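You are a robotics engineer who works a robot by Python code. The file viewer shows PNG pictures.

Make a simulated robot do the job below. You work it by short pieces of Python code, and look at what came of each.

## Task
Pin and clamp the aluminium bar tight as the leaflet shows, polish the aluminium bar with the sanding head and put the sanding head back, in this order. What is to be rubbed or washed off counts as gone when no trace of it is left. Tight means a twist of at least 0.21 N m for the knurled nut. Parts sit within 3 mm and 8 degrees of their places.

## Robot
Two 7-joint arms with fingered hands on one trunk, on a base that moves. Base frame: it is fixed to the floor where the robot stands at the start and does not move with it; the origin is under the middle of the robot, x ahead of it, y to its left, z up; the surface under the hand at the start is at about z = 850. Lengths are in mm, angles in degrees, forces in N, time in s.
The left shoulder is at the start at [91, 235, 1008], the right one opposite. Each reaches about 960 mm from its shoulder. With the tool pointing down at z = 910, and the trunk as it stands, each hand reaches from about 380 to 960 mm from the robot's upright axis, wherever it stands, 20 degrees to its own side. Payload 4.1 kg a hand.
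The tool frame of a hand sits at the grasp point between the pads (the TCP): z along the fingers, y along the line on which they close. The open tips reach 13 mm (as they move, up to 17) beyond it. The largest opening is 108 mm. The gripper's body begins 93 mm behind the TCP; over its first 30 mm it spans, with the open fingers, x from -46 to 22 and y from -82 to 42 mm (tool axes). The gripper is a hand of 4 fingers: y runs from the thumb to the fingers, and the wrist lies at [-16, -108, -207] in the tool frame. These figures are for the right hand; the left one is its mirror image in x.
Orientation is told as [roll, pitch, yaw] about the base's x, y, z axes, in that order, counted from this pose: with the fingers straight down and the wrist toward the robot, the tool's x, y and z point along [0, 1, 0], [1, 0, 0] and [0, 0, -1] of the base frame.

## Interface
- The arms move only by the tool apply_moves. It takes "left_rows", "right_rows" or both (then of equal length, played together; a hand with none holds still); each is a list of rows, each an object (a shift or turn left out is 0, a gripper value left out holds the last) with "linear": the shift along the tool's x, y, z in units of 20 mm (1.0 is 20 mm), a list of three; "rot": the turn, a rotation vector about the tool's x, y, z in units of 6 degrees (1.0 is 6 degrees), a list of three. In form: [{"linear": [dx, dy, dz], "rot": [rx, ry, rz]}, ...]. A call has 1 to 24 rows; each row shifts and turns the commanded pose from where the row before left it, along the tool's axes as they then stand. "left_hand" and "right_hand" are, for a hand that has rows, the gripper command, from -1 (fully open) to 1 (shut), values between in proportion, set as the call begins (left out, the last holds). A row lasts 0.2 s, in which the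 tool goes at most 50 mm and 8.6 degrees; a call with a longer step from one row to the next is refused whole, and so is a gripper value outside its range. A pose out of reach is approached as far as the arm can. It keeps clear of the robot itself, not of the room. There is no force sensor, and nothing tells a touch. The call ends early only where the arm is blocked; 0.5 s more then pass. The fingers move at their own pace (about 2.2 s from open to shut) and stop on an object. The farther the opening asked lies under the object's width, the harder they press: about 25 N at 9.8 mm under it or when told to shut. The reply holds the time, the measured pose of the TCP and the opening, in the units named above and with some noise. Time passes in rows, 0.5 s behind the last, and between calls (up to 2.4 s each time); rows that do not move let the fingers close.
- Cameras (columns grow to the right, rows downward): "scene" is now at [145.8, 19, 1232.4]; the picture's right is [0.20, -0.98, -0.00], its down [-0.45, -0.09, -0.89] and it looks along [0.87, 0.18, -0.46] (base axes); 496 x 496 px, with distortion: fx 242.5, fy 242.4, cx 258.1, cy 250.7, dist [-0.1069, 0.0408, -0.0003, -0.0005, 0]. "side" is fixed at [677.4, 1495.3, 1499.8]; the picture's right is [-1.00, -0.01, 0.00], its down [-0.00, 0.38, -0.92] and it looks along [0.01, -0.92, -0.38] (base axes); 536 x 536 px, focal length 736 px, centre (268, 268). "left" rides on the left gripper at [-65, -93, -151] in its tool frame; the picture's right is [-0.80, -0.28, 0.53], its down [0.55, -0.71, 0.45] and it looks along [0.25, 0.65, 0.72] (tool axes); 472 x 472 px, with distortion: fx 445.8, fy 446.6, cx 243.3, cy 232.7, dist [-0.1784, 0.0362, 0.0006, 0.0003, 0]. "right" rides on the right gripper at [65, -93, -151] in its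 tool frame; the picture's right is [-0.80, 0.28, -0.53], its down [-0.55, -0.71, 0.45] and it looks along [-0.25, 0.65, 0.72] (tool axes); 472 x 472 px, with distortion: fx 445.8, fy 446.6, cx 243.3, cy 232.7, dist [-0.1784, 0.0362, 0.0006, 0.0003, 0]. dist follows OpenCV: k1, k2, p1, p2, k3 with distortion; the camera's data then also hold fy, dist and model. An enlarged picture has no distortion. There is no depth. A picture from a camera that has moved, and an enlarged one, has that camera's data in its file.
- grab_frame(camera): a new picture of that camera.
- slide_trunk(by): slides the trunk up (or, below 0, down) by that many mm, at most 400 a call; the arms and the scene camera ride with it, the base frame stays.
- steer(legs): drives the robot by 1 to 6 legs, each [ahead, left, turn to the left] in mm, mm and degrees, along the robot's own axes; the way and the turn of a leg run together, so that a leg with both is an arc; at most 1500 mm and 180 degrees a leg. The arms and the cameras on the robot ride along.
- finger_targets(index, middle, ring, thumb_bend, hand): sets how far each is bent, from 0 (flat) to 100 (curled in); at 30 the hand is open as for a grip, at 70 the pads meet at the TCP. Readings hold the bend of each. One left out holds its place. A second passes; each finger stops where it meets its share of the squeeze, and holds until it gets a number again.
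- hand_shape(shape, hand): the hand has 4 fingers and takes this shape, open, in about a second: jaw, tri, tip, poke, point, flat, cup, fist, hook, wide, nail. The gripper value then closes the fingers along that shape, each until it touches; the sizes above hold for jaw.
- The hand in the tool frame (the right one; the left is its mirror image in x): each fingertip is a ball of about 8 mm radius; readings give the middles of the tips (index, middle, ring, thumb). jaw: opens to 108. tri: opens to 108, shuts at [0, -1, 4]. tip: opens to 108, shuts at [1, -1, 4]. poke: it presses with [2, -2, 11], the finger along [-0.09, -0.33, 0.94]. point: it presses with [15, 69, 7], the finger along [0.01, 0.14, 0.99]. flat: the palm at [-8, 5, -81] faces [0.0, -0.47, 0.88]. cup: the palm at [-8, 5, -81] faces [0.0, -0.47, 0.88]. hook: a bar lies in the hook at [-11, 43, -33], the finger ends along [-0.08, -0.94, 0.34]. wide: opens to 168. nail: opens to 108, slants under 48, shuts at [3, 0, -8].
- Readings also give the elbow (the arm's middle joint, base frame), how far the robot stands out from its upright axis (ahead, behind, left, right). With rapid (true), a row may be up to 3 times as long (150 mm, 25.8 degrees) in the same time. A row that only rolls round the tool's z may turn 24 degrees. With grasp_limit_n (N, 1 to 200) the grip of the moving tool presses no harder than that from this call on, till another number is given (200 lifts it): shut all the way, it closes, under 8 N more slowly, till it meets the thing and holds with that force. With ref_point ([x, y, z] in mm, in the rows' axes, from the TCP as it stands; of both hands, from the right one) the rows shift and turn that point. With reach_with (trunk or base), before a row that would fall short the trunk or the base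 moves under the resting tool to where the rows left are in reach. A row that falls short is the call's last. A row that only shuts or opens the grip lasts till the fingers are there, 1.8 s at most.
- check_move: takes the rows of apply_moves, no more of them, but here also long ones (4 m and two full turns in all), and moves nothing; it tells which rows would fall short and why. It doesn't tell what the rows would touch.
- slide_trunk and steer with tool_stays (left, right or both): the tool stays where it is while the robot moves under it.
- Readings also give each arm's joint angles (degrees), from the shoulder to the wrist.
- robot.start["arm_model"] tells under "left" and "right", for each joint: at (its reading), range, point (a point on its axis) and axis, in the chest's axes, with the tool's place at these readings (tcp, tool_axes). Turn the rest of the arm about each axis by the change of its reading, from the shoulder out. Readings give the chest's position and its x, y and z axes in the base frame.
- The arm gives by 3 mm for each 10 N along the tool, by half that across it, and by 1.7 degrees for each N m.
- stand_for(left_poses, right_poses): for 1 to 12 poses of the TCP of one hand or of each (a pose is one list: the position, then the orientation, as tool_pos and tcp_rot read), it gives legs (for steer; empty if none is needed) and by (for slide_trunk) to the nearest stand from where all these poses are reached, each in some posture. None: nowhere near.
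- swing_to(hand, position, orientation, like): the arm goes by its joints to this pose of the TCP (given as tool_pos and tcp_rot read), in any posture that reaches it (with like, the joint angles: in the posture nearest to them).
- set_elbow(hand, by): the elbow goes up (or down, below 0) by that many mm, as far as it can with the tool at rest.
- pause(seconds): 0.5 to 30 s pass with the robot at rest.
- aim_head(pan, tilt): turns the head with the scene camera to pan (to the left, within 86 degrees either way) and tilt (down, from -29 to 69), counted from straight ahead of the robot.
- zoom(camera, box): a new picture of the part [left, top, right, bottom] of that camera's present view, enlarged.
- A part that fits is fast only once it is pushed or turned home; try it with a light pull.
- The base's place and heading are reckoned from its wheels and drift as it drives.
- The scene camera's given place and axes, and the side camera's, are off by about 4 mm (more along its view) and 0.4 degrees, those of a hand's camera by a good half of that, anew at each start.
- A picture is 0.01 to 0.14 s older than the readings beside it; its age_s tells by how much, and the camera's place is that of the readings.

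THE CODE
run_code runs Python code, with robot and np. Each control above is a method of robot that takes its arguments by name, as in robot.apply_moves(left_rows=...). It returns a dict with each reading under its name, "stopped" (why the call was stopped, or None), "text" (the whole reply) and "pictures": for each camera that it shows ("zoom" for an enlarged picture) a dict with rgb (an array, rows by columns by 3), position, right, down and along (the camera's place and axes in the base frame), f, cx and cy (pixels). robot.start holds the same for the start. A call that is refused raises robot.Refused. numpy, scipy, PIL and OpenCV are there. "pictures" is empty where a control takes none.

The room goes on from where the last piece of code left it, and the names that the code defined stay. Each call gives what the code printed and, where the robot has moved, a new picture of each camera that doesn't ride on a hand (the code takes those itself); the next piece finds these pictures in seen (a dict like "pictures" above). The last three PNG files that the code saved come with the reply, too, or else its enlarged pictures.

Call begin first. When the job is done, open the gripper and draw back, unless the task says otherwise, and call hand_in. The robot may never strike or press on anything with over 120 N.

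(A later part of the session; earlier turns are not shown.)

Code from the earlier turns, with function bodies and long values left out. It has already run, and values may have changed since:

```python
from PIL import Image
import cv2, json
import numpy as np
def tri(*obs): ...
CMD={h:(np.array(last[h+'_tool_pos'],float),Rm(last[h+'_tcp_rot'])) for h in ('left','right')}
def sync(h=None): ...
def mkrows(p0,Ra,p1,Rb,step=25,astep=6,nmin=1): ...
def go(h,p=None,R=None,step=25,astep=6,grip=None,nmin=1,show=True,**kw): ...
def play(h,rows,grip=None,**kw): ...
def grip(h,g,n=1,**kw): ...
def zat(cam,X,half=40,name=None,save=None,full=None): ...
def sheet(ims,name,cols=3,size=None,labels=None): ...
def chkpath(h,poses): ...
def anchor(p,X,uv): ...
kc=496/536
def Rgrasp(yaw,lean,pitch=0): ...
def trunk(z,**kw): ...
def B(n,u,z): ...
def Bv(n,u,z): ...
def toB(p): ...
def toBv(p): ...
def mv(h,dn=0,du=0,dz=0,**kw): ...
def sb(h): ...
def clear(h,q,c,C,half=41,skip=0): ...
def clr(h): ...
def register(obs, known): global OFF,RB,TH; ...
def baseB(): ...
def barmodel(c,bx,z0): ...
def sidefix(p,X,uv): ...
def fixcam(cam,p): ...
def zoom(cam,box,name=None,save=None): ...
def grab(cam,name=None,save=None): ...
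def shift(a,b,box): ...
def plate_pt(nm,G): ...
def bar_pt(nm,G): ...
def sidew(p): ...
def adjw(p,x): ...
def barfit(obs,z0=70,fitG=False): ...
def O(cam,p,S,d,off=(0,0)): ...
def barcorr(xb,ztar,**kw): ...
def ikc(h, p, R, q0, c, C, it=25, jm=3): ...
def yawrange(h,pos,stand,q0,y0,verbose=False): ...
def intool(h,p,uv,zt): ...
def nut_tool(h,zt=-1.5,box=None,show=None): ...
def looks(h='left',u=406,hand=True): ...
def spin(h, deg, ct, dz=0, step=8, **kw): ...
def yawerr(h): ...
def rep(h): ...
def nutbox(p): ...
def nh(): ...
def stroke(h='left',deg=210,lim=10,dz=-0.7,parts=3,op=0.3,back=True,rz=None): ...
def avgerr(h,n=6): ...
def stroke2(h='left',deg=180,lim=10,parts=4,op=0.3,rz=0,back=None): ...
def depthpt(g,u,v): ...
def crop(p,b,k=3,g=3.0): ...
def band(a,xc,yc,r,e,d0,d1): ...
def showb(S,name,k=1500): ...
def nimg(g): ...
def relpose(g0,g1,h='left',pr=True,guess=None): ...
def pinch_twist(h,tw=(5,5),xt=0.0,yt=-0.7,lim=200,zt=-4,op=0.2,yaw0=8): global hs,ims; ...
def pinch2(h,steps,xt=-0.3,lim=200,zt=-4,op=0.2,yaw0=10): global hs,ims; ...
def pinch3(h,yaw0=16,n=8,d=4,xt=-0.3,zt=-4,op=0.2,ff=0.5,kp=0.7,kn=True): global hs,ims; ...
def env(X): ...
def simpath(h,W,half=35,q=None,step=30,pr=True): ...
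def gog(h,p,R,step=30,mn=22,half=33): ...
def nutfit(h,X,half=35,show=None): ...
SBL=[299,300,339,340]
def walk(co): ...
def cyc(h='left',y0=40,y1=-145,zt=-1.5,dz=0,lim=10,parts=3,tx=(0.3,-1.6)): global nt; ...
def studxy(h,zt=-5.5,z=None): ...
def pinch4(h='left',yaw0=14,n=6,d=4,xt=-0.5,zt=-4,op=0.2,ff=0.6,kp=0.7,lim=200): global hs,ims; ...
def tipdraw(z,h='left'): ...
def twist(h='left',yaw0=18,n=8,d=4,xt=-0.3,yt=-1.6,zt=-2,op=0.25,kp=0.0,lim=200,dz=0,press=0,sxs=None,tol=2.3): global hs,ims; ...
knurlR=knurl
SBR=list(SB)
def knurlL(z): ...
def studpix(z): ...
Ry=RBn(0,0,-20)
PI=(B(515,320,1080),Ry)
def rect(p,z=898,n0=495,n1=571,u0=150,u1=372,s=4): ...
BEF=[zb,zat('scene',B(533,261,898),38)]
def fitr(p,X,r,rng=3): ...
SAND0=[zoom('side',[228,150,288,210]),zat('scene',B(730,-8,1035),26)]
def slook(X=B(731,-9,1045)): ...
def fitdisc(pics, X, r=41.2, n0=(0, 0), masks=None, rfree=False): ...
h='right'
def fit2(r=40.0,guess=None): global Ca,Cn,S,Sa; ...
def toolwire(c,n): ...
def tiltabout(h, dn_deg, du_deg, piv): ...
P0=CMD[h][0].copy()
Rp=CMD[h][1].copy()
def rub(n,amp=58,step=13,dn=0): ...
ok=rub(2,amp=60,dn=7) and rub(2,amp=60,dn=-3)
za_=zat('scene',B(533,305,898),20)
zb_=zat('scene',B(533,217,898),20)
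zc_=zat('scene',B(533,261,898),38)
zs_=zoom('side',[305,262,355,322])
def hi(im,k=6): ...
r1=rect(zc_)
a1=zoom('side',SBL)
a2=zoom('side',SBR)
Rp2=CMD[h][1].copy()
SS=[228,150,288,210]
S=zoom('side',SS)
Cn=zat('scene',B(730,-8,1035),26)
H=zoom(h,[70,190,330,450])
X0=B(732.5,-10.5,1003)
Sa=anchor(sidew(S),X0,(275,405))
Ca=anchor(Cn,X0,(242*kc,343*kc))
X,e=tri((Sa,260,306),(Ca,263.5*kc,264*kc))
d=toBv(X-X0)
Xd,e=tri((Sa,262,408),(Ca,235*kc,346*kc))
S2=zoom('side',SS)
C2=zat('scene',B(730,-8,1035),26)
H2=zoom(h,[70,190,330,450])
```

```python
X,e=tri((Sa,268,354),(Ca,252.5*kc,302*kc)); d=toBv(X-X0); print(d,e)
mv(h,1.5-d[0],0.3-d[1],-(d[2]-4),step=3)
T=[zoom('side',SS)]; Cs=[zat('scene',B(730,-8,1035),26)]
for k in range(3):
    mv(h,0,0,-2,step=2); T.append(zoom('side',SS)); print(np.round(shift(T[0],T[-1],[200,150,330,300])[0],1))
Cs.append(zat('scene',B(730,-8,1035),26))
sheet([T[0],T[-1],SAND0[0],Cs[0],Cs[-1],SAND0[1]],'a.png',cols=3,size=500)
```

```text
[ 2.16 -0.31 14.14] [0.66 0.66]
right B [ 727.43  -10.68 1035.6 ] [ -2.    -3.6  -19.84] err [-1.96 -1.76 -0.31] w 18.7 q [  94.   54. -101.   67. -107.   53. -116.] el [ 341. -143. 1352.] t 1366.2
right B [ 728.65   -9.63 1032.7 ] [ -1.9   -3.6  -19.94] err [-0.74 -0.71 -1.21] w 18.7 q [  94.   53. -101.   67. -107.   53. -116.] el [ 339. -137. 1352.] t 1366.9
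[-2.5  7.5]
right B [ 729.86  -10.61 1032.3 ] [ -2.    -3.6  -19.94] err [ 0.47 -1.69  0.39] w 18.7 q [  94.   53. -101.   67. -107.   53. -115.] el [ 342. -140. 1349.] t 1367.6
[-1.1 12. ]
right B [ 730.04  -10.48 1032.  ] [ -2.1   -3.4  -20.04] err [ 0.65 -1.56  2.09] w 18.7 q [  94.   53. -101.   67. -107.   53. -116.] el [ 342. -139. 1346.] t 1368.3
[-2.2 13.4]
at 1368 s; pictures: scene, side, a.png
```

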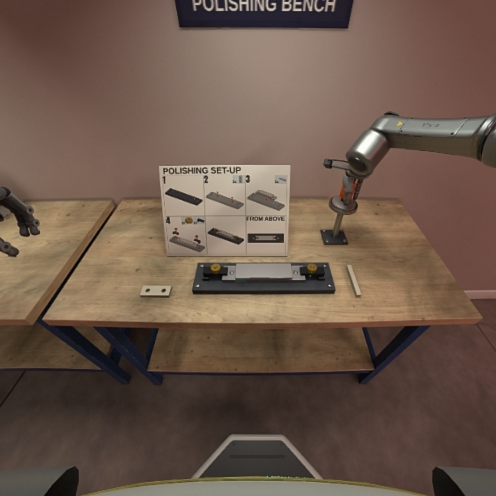

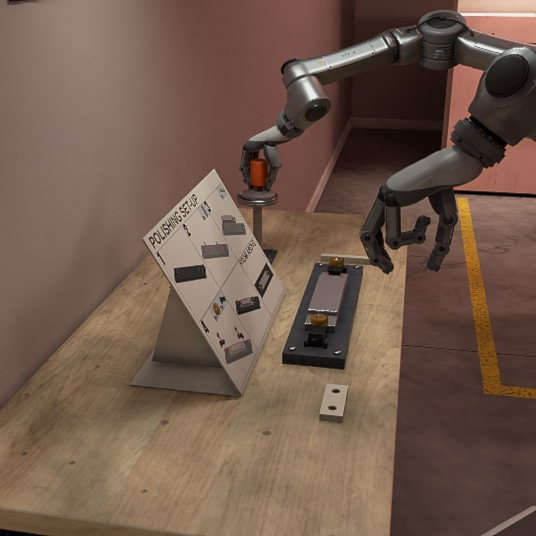

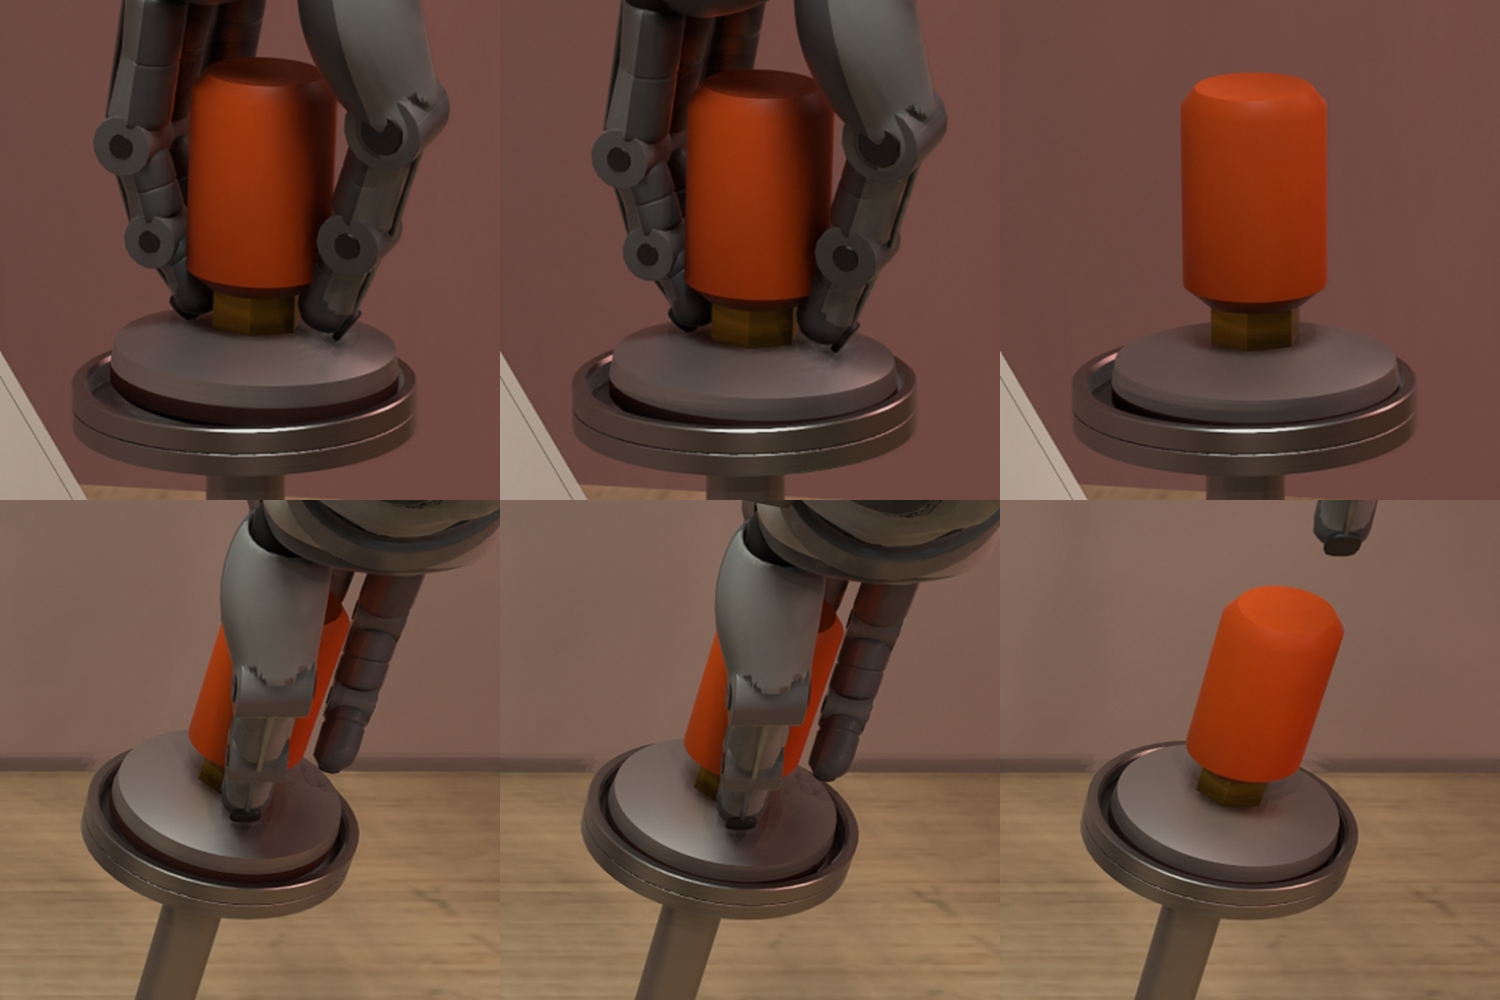

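```python
mv(h,1.0,0,2.0,step=2)
grip(h,0.3); grip(h,0.1); T=[zoom('side',SS)]
mv(h,0,0,3,step=3); grip(h,-0.45); T.append(zoom('side',SS)); 
sheet(T+[zat('scene',B(730,-8,1035),26),zoom(h,[70,190,330,450])],'a.png',cols=2,size=500)
```

```text
right B [ 730.17  -10.65 1032.1 ] [ -2.1   -3.3  -20.04] err [-0.21 -1.74  0.19] w 18.7 q [  94.   53. -101.   67. -107.   53. -116.] el [ 341. -139. 1347.] t 1369.2
grip 0.3 w 40.2 [[9.4, 28.3, 3.7], [-9.5, 27.8, 4.4], [-28.1, 26.5, 1.1], [-2.5, -27.8, 2.2]] [55.0, 56.0, 56.0, 54.0]
grip 0.1 w 48.0 [[9.3, 32.3, 4.0], [-10.5, 31.9, 4.0], [-28.3, 31.9, 0.9], [-3.5, -31.8, 3.8]] [52.0, 52.0, 52.0, 52.0]
right B [ 729.75  -10.02 1033.6 ] [ -1.9   -3.7  -19.94] err [-0.64 -1.11 -1.31] w 47.9 q [  94.   53. -101.   67. -107.   53. -116.] el [ 339. -142. 1349.] t 1371.9
grip -0.45 w 77.2 [[8.6, 45.8, 5.5], [-9.5, 45.9, 3.6], [-27.6, 47.3, -0.7], [-4.2, -46.6, 3.1]] [41.0, 41.0, 41.0, 42.0]
at 1373 s; pictures: scene, side, a.png
```

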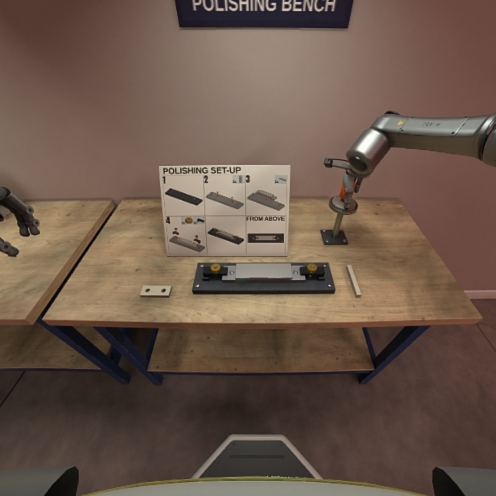

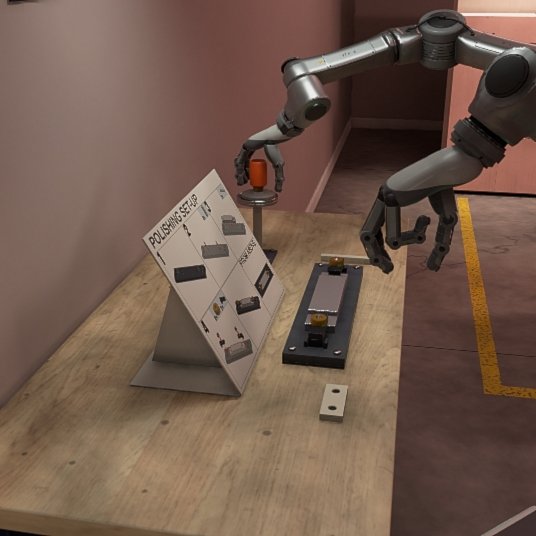

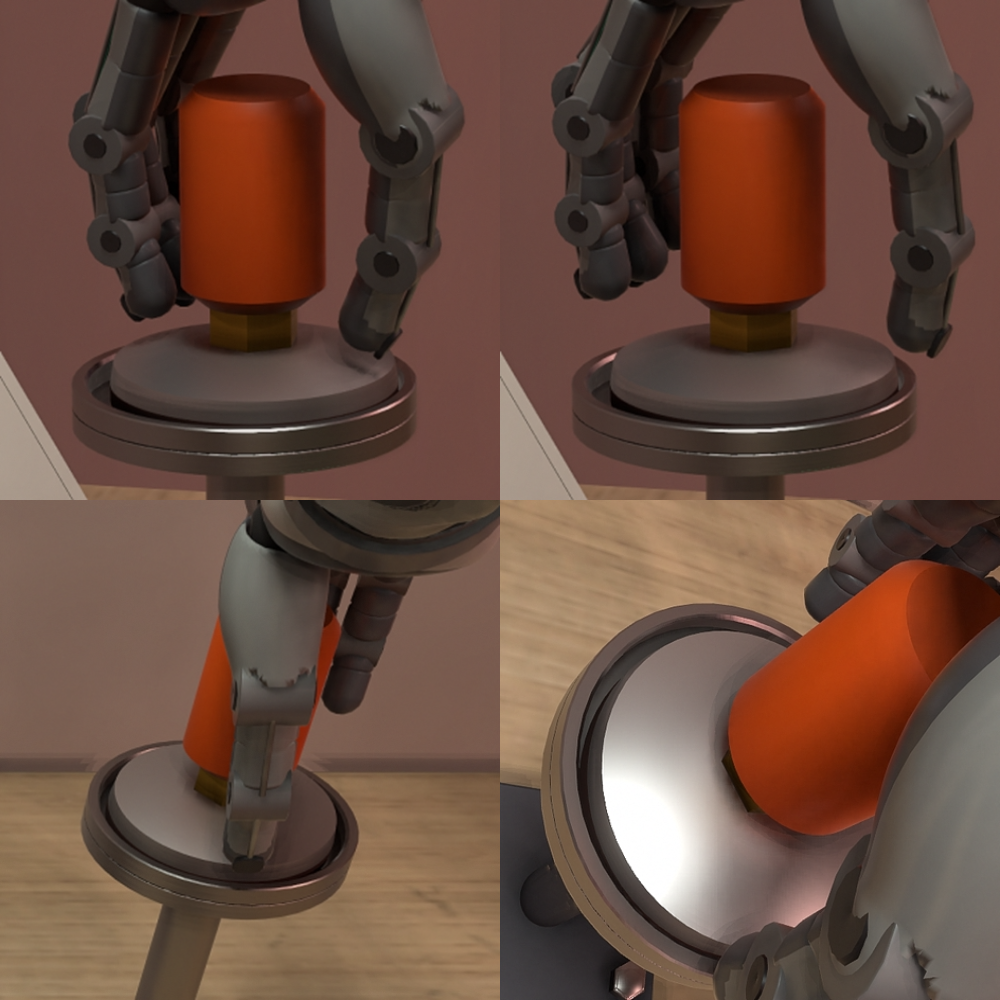

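```python
h='right'
print(sb(h))
mv(h,0,0,40,step=8)
print(sb(h))
mv(h,0,0,80,step=15)
print(sb(h))
p=zoom('side',SS)
q=zat('scene',B(730,-8,1035),26)
print(type(p),type(SAND0))
```

```text
right B [ 729.73   -9.92 1033.6 ] [ -1.9   -3.7  -19.94] err [-0.66 -1.01 -1.31] w 77.2 q [  94.   53. -101.   67. -107.   53. -116.] el [ 339. -142. 1349.] t 1373.0
None
right B [ 729.37  -10.2  1074.8 ] [ -1.9   -3.7  -19.84] err [-1.02 -1.28 -0.11] w 77.5 q [  97.   55. -100.   67. -104.   56. -119.] el [ 334. -146. 1366.] t 1374.4
right B [ 729.37  -10.2  1074.8 ] [ -1.9   -3.7  -19.84] err [-1.02 -1.28 -0.11] w 77.5 q [  97.   55. -100.   67. -104.   56. -119.] el [ 334. -146. 1366.] t 1374.4
None
right B [ 728.98  -10.27 1155.2 ] [ -1.9   -3.7  -19.94] err [-1.41 -1.36  0.29] w 77.5 q [ 103.   56.  -99.   65.  -99.   60. -125.] el [ 323. -140. 1404.] t 1376.0
right B [ 728.98  -10.27 1155.2 ] [ -1.9   -3.7  -19.94] err [-1.41 -1.36  0.29] w 77.5 q [ 103.   56.  -99.   65.  -99.   60. -125.] el [ 323. -140. 1404.] t 1376.0
None
<class 'dict'> <class 'list'>
at 1376 s; pictures: scene, side, 2311_zoom.png, 2313_zoom.png
```

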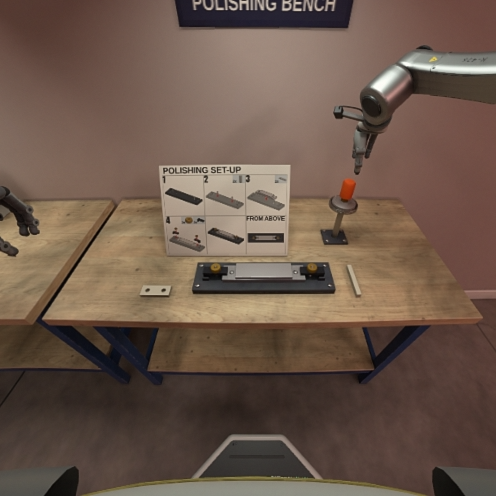

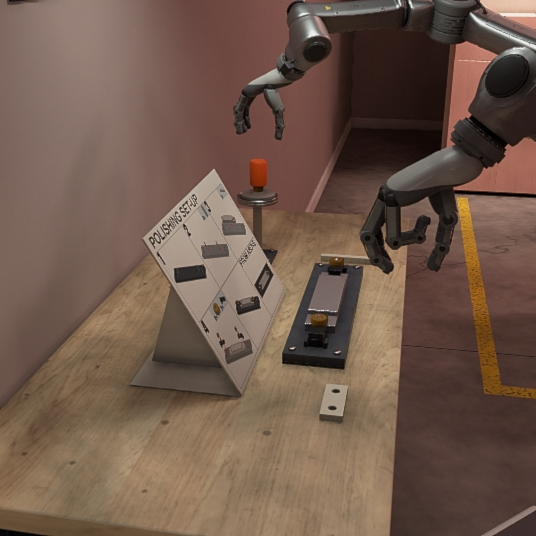

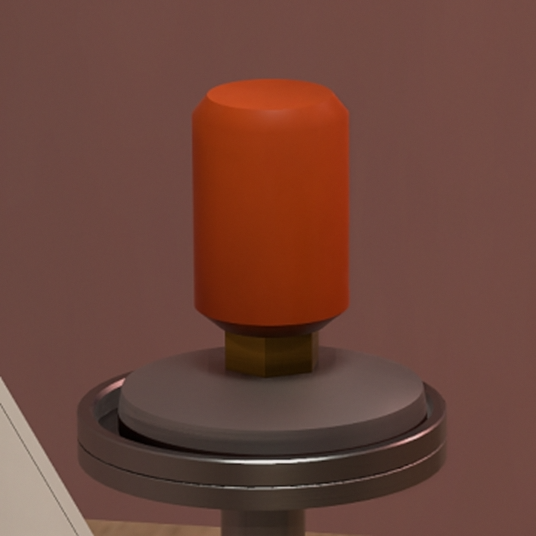

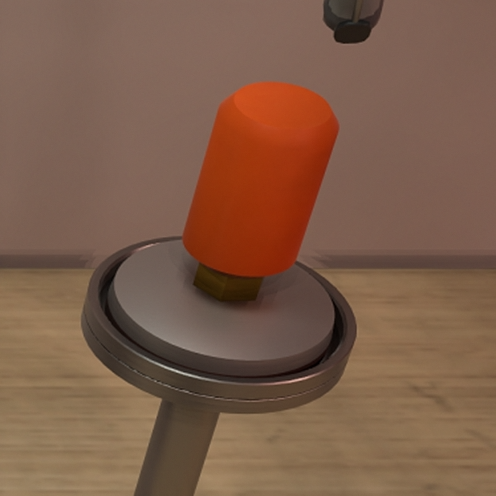

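```python
import inspect
print([type(s) for s in SAND0], [ (s['rgb'].shape if isinstance(s,dict) else np.array(s).shape) for s in SAND0])
ims=[(s['rgb'] if isinstance(s,dict) else np.array(s)) for s in SAND0]+[p['rgb'],q['rgb']]
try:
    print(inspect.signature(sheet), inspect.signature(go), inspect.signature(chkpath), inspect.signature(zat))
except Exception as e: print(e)
sheet(ims,'cmp.png',2,480)
print(PI)
```

```text
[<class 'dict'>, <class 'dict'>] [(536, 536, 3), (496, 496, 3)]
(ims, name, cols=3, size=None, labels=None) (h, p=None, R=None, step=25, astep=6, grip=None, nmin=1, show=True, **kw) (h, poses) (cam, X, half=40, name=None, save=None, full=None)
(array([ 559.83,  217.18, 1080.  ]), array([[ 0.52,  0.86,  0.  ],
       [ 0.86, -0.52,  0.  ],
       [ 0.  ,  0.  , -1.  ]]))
at 1376 s; pictures: cmp.png
```

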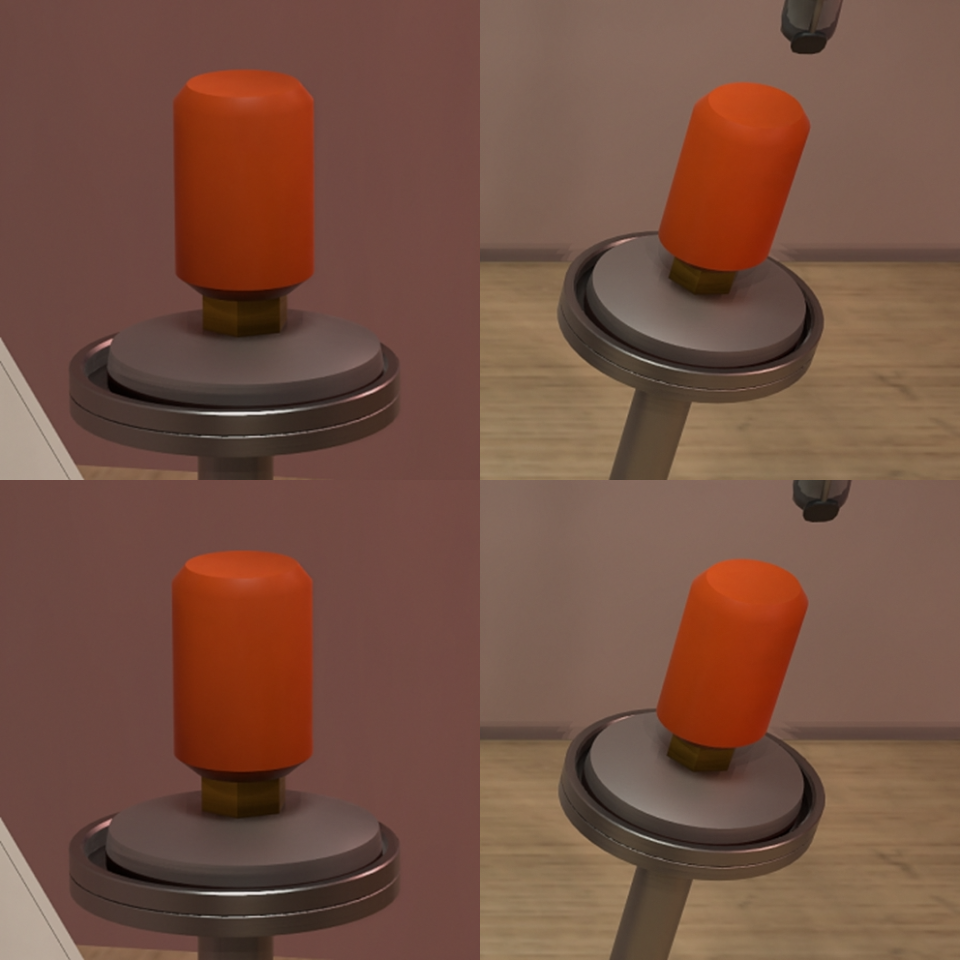

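```python
h='right'
mv(h,0,0,25,step=15)
go(h,B(560,60,1190),step=20)
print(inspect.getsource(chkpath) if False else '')
try:
    print(chkpath(h,[(B(515,200,1180),Ry),(B(515,320,1160),Ry),PI]))
except Exception as e: print('err',e)
```

```text
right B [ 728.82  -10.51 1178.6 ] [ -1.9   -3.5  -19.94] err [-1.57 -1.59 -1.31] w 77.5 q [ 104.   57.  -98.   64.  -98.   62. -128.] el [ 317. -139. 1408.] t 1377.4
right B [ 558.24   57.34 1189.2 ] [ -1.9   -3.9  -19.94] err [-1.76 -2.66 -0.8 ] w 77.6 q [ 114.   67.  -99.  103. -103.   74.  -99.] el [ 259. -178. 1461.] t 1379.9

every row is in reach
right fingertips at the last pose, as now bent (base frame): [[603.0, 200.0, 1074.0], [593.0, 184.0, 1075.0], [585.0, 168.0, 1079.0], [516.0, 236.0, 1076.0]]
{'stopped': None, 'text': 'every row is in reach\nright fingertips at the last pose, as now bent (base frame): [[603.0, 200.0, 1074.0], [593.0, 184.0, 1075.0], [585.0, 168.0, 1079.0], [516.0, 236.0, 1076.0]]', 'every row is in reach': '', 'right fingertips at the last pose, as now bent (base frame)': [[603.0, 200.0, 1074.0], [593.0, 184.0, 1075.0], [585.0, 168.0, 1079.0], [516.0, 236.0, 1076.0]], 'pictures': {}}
at 1380 s; pictures: scene, side
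```

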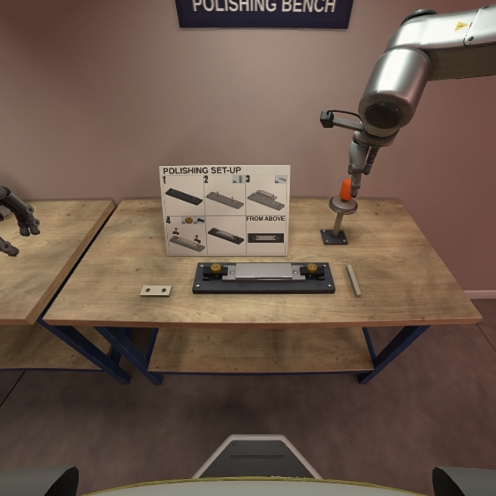

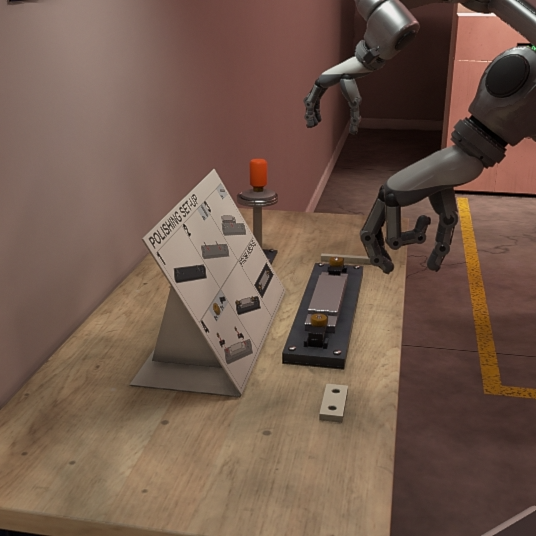

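```python
go(h,B(500,200,1180),Ry,step=20)
go(h,B(505,320,1150),Ry,step=20)
go(h,PI[0],PI[1],step=15)
g=grab('right')
from PIL import Image
Image.fromarray(g['rgb']).save('r.png')
```

```text
right B [ 498.68  198.43 1178.4 ] [ -0.2    0.1  -20.14] err [-1.32 -1.57 -1.6 ] w 77.6 q [117.  52. -95. 106. -98.  81. -81.] el [ 311.  -87. 1481.] t 1382.0
right B [ 503.24  320.58 1149.6 ] [ -0.3    0.1  -20.14] err [-1.76  0.58 -0.4 ] w 77.6 q [117.  33. -94.  94. -97.  82. -75.] el [ 345.   31. 1466.] t 1384.0
right B [ 513.94  319.51 1078.4 ] [ -0.3    0.1  -20.14] err [-1.06 -0.49 -1.6 ] w 77.6 q [ 113.   29.  -98.   94. -102.   78.  -71.] el [ 365.   42. 1432.] t 1385.4
at 1385 s; pictures: scene, side, r.png
```

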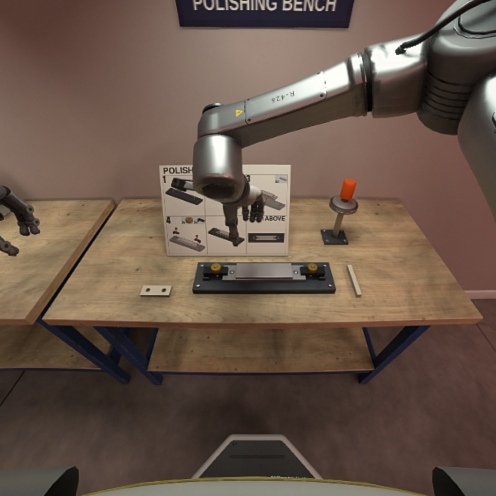

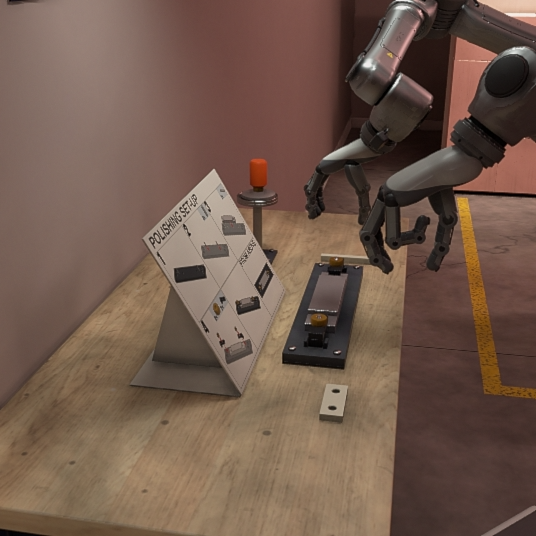

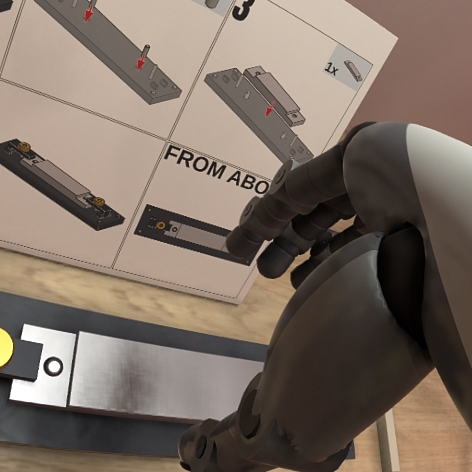

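```python
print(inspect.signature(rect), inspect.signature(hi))
V=[]
def look():
    z=zoom('right',[0,230,240,470]); f=grab('right'); V.append((z,f)); return z,f
look()
mv(h,0,-50,0,step=15); look()
mv(h,0,-50,0,step=15); look()
mv(h,-40,50,0,step=15); look()
sheet([v[1]['rgb'] for v in V],'a.png',2,472)
sheet([v[0]['rgb'] for v in V],'b.png',2,472)
r=[rect(v[1]) for v in V]
print([np.array(x).shape for x in r])
Image.fromarray(np.vstack([np.array(x) for x in r]).astype('uint8')).save('c.png')
```

```text
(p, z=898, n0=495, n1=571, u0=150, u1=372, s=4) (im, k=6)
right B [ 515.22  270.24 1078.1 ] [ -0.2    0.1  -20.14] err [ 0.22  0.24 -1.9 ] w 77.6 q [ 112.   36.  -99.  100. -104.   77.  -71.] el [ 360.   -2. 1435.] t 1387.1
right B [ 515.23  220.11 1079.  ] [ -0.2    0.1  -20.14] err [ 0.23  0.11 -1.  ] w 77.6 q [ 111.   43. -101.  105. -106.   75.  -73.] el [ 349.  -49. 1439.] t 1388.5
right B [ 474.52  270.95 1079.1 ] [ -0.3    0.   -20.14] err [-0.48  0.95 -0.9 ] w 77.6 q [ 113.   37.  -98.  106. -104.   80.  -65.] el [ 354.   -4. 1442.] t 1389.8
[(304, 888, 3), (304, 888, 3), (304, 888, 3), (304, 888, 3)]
at 1390 s; pictures: scene, side, a.png, b.png, c.png
```

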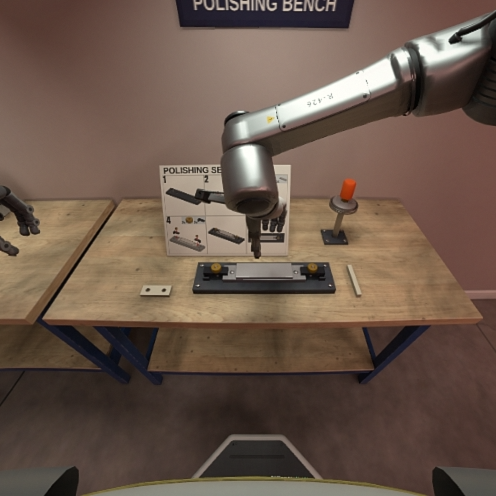

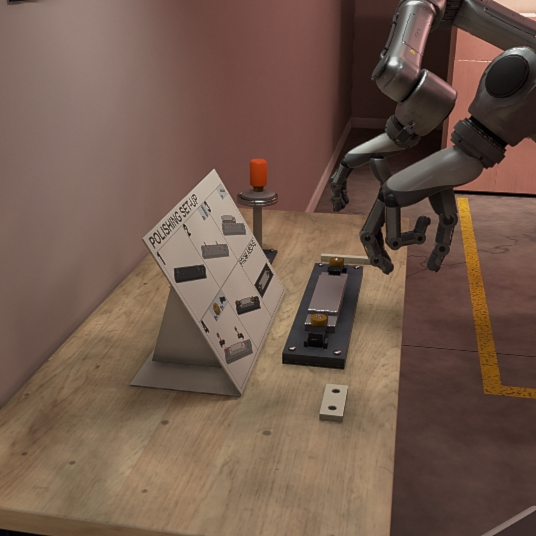

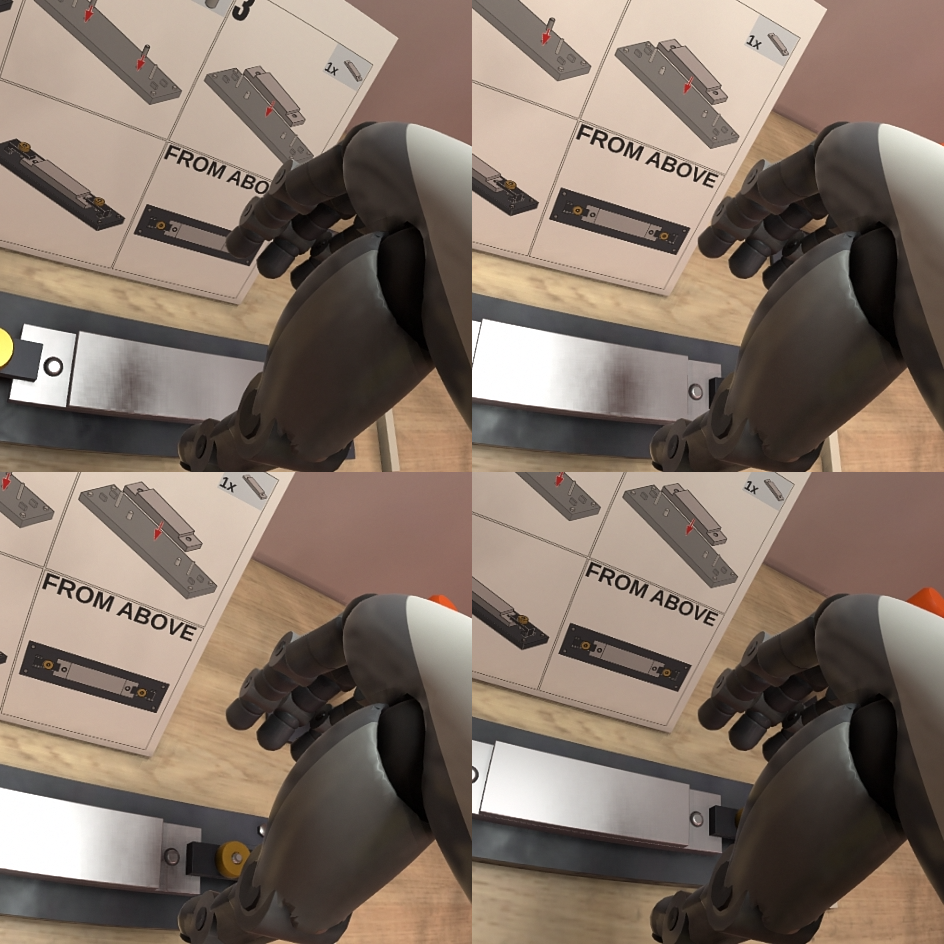

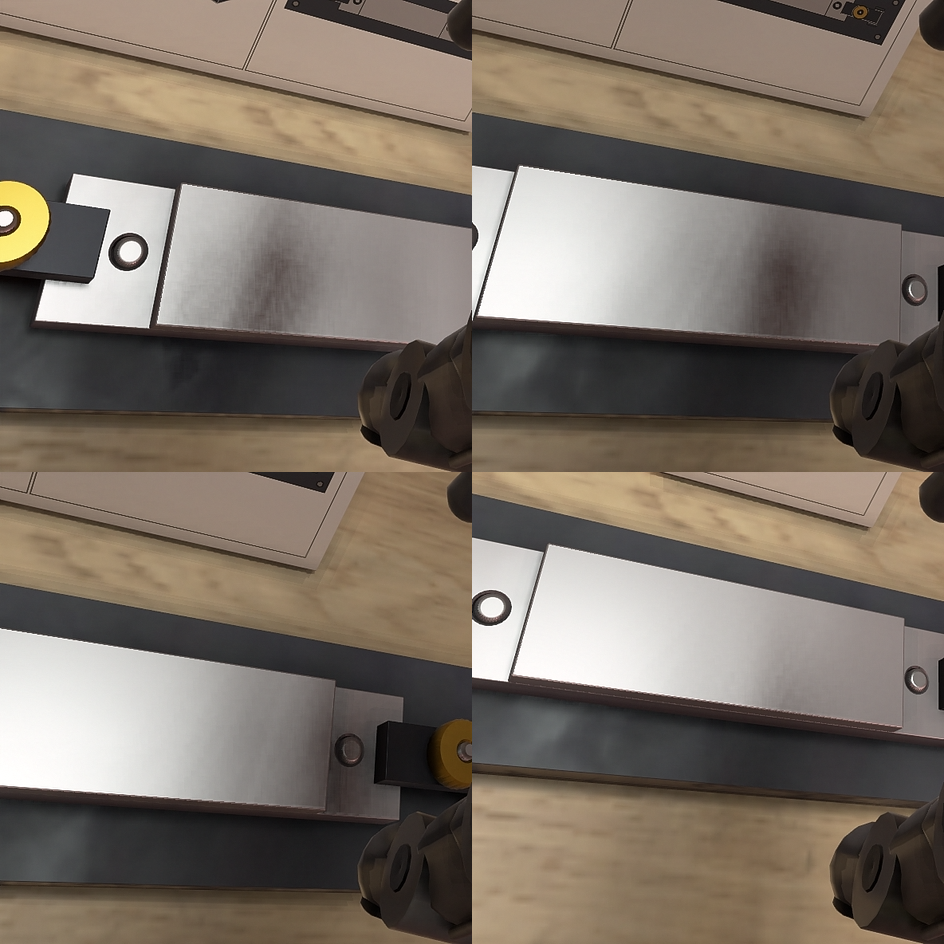

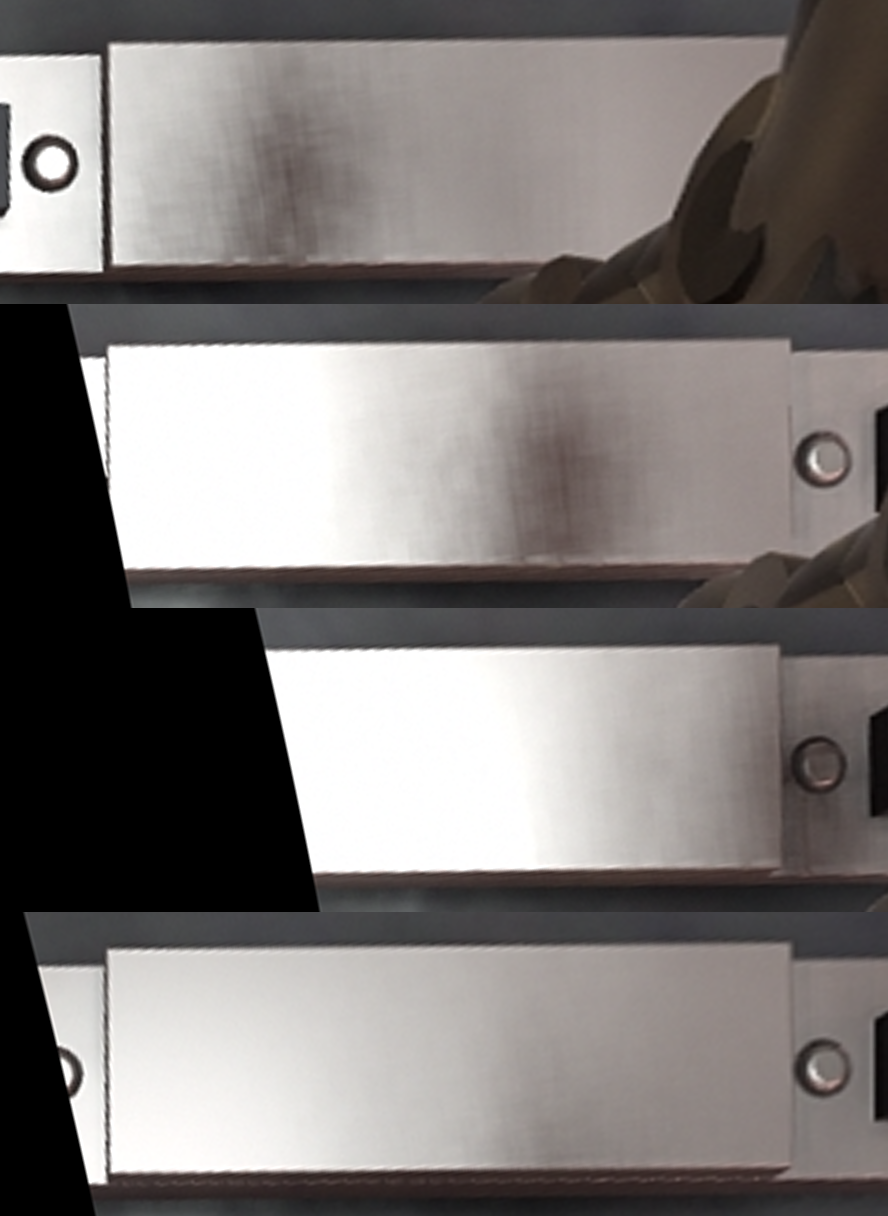

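```python
mv(h,-35,30,0,step=15)
z1=zat('right',B(533,262,898),100)
za=zat('right',B(533,305,898),50); zb=zat('right',B(533,220,898),50)
r=[rect(z1),rect(za),rect(zb)]
out=[]
import cv2
for x in r:
    x=np.array(x).astype('float32'); bl=cv2.GaussianBlur(x,(0,0),14); sm=cv2.GaussianBlur(x,(0,0),1.5)
    out.append(np.clip(128+10*(sm-bl),0,255))
Image.fromarray(np.vstack([np.array(x) for x in r]).astype('uint8')).save('a.png')
Image.fromarray(np.vstack(out).astype('uint8')).save('b.png')
```

```text
right B [ 440.74  299.91 1078.  ] [ -0.3    0.   -20.14] err [ 0.74 -0.09 -2.  ] w 77.6 q [ 115.   32.  -97.  108. -102.   82.  -59.] el [ 354.   31. 1449.] t 1391.0
at 1391 s; pictures: scene, side, a.png, b.png
```

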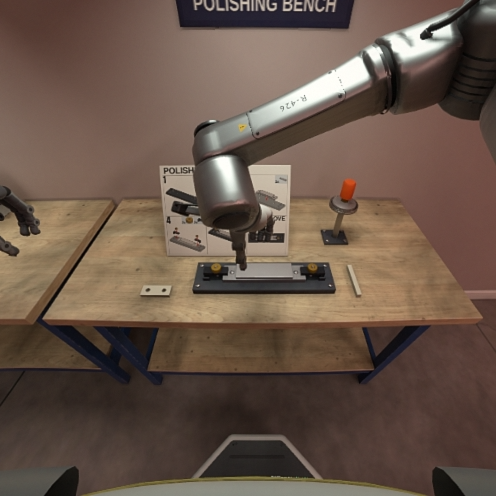

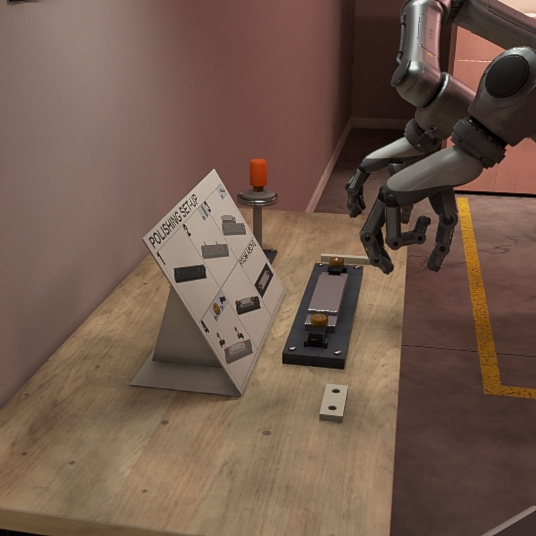

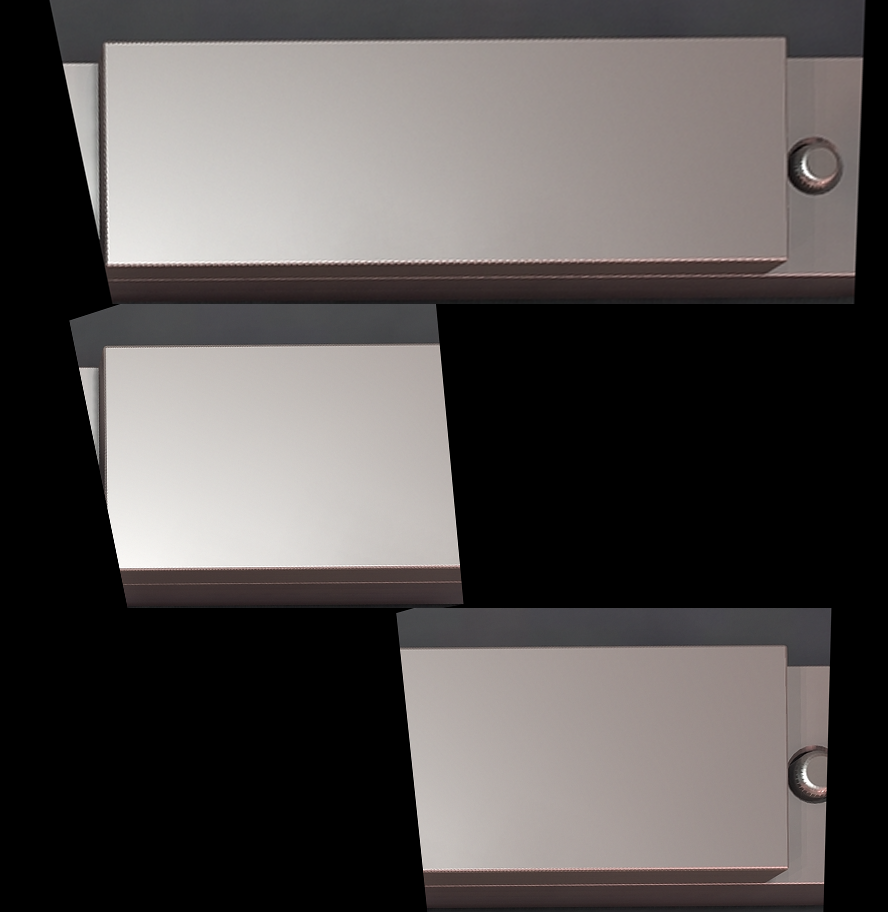

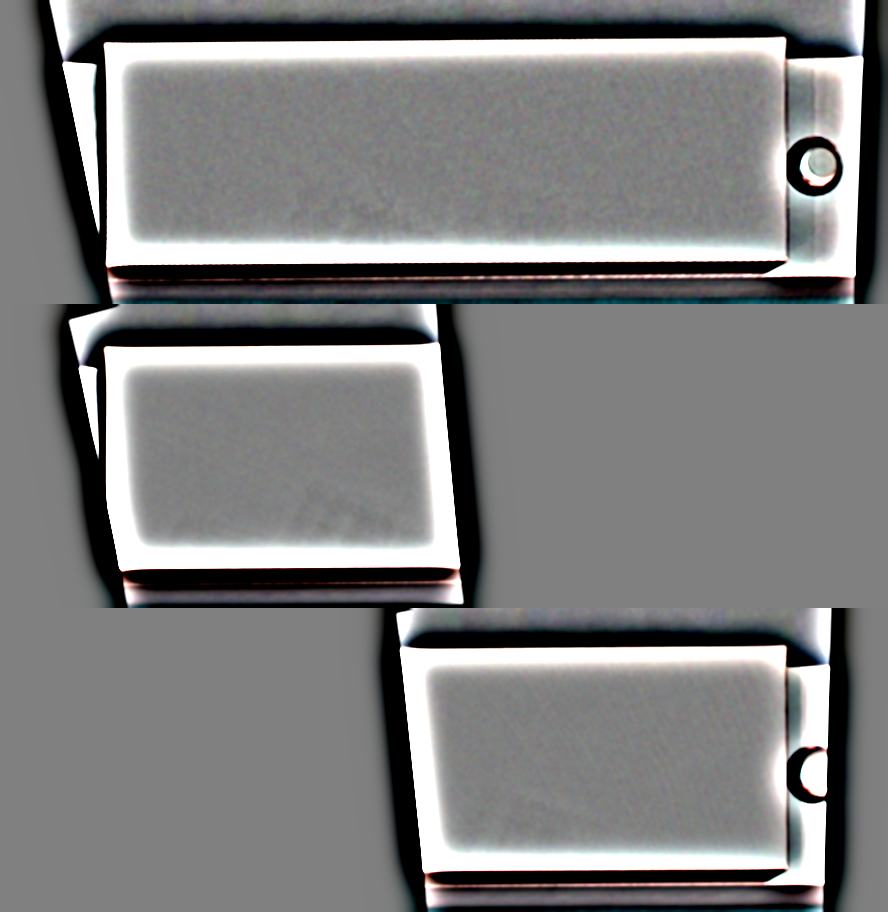

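```python
mv(h,0,0,80,step=20)
print(chkpath(h,[(B(430,100,1180),Ry),(B(400,-100,1180),Ry)])['text'])
go(h,B(430,100,1180),Ry,step=25)
go(h,B(400,-100,1180),Ry,step=25)
grip(h,-1)
robot.pause(seconds=2)
zl=zoom('side',SBL); zr=zoom('side',SBR)
print(knurlL(zl),knurlR(zr))
a=zat('scene',B(533,262,890),70); s=zoom('side',SS)
sheet([zl['rgb'],zr['rgb'],a['rgb'],s['rgb']],'a.png',2,480)
sb('left'); sb('right')
```

```text
right B [ 440.73  301.53 1159.8 ] [ -0.3    0.1  -20.14] err [ 0.73  1.53 -0.2 ] w 77.6 q [120.  37. -93. 106. -95.  85. -67.] el [ 333.   13. 1490.] t 1392.3
every row is in reach
right fingertips at the last pose, as now bent (base frame): [[411.0, -188.0, 1174.0], [401.0, -204.0, 1175.0], [392.0, -220.0, 1179.0], [324.0, -152.0, 1176.0]]
every row is in reach
right fingertips at the last pose, as now bent (base frame): [[411.0, -188.0, 1174.0], [401.0, -204.0, 1175.0], [392.0, -220.0, 1179.0], [324.0, -152.0, 1176.0]]
right B [ 428.68   99.37 1178.7 ] [ -0.1    0.1  -20.04] err [-1.32 -0.63 -1.3 ] w 77.6 q [119.  70. -96. 124. -98.  81. -82.] el [ 239. -187. 1481.] t 1394.6
right B [ 400.02 -100.23 1179.3 ] [ -0.2    0.1  -20.14] err [ 0.02 -0.23 -0.7 ] w 77.6 q [ 113.  105.  -98.  126. -100.   73. -115.] el [  55. -311. 1406.] t 1397.0
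grip -1 w 103.7 [[9.1, 62.1, 4.1], [-10.9, 61.4, 4.7], [-27.9, 62.2, 1.6], [-6.3, -60.8, 1.9]] [30.0, 30.0, 30.0, 32.0]
-1.1 1.47
left B [ 380.5   735.44 1164.6 ] [-0.    0.5  10.16] err [-0.43 -0.39  0.9 ] w 40.8 q [ 104.  120. -101.  143.   73.  -62.   60.] el [ -42.  881. 1367.] t 1402.8
right B [ 400.16 -100.41 1178.9 ] [ -0.2    0.1  -20.14] err [ 0.16 -0.41 -1.1 ] w 103.7 q [ 113.  105.  -98.  126. -100.   73. -115.] el [  56. -311. 1403.] t 1402.8
at 1405 s; pictures: scene, side, a.png
```

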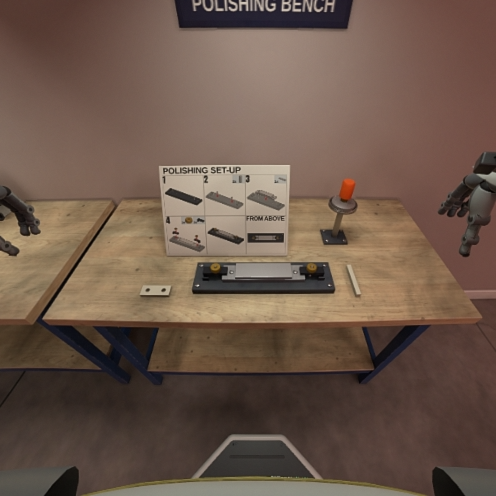

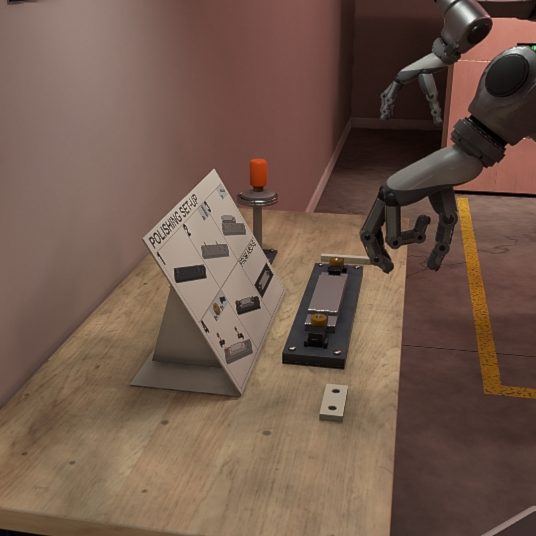

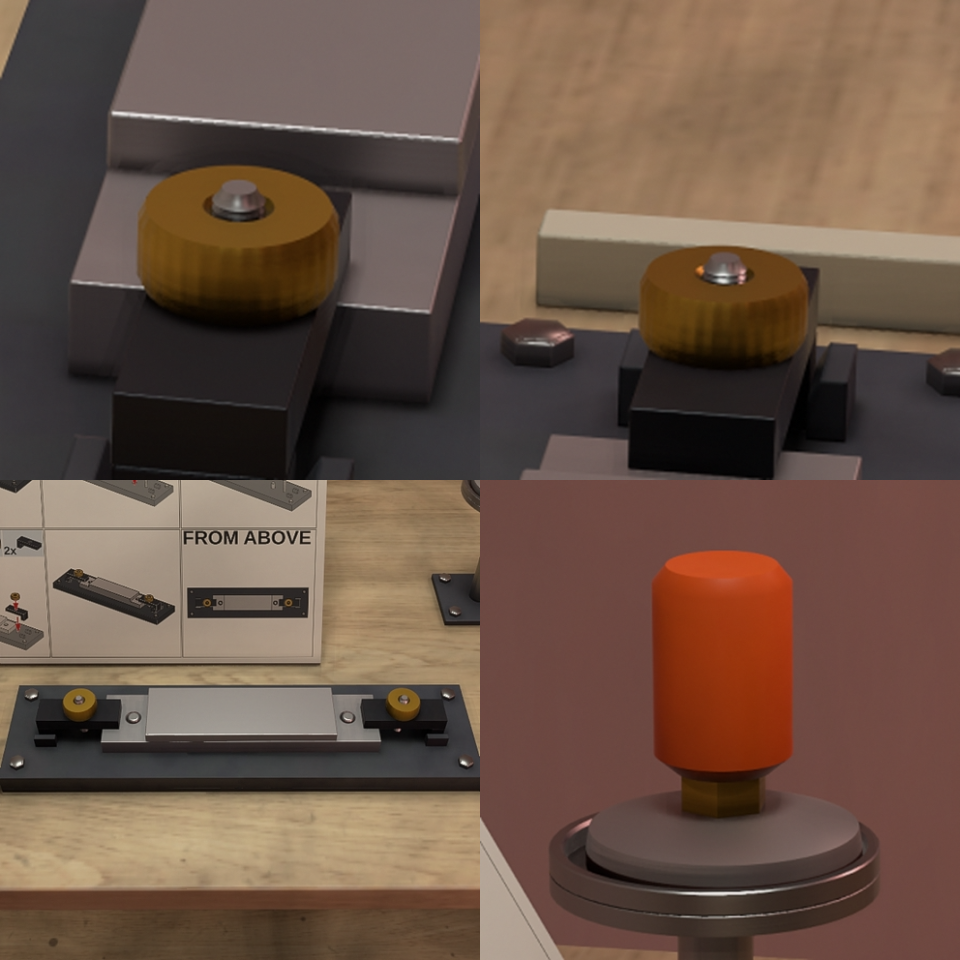

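Request:
hand_in()

```text
Handed in.
```

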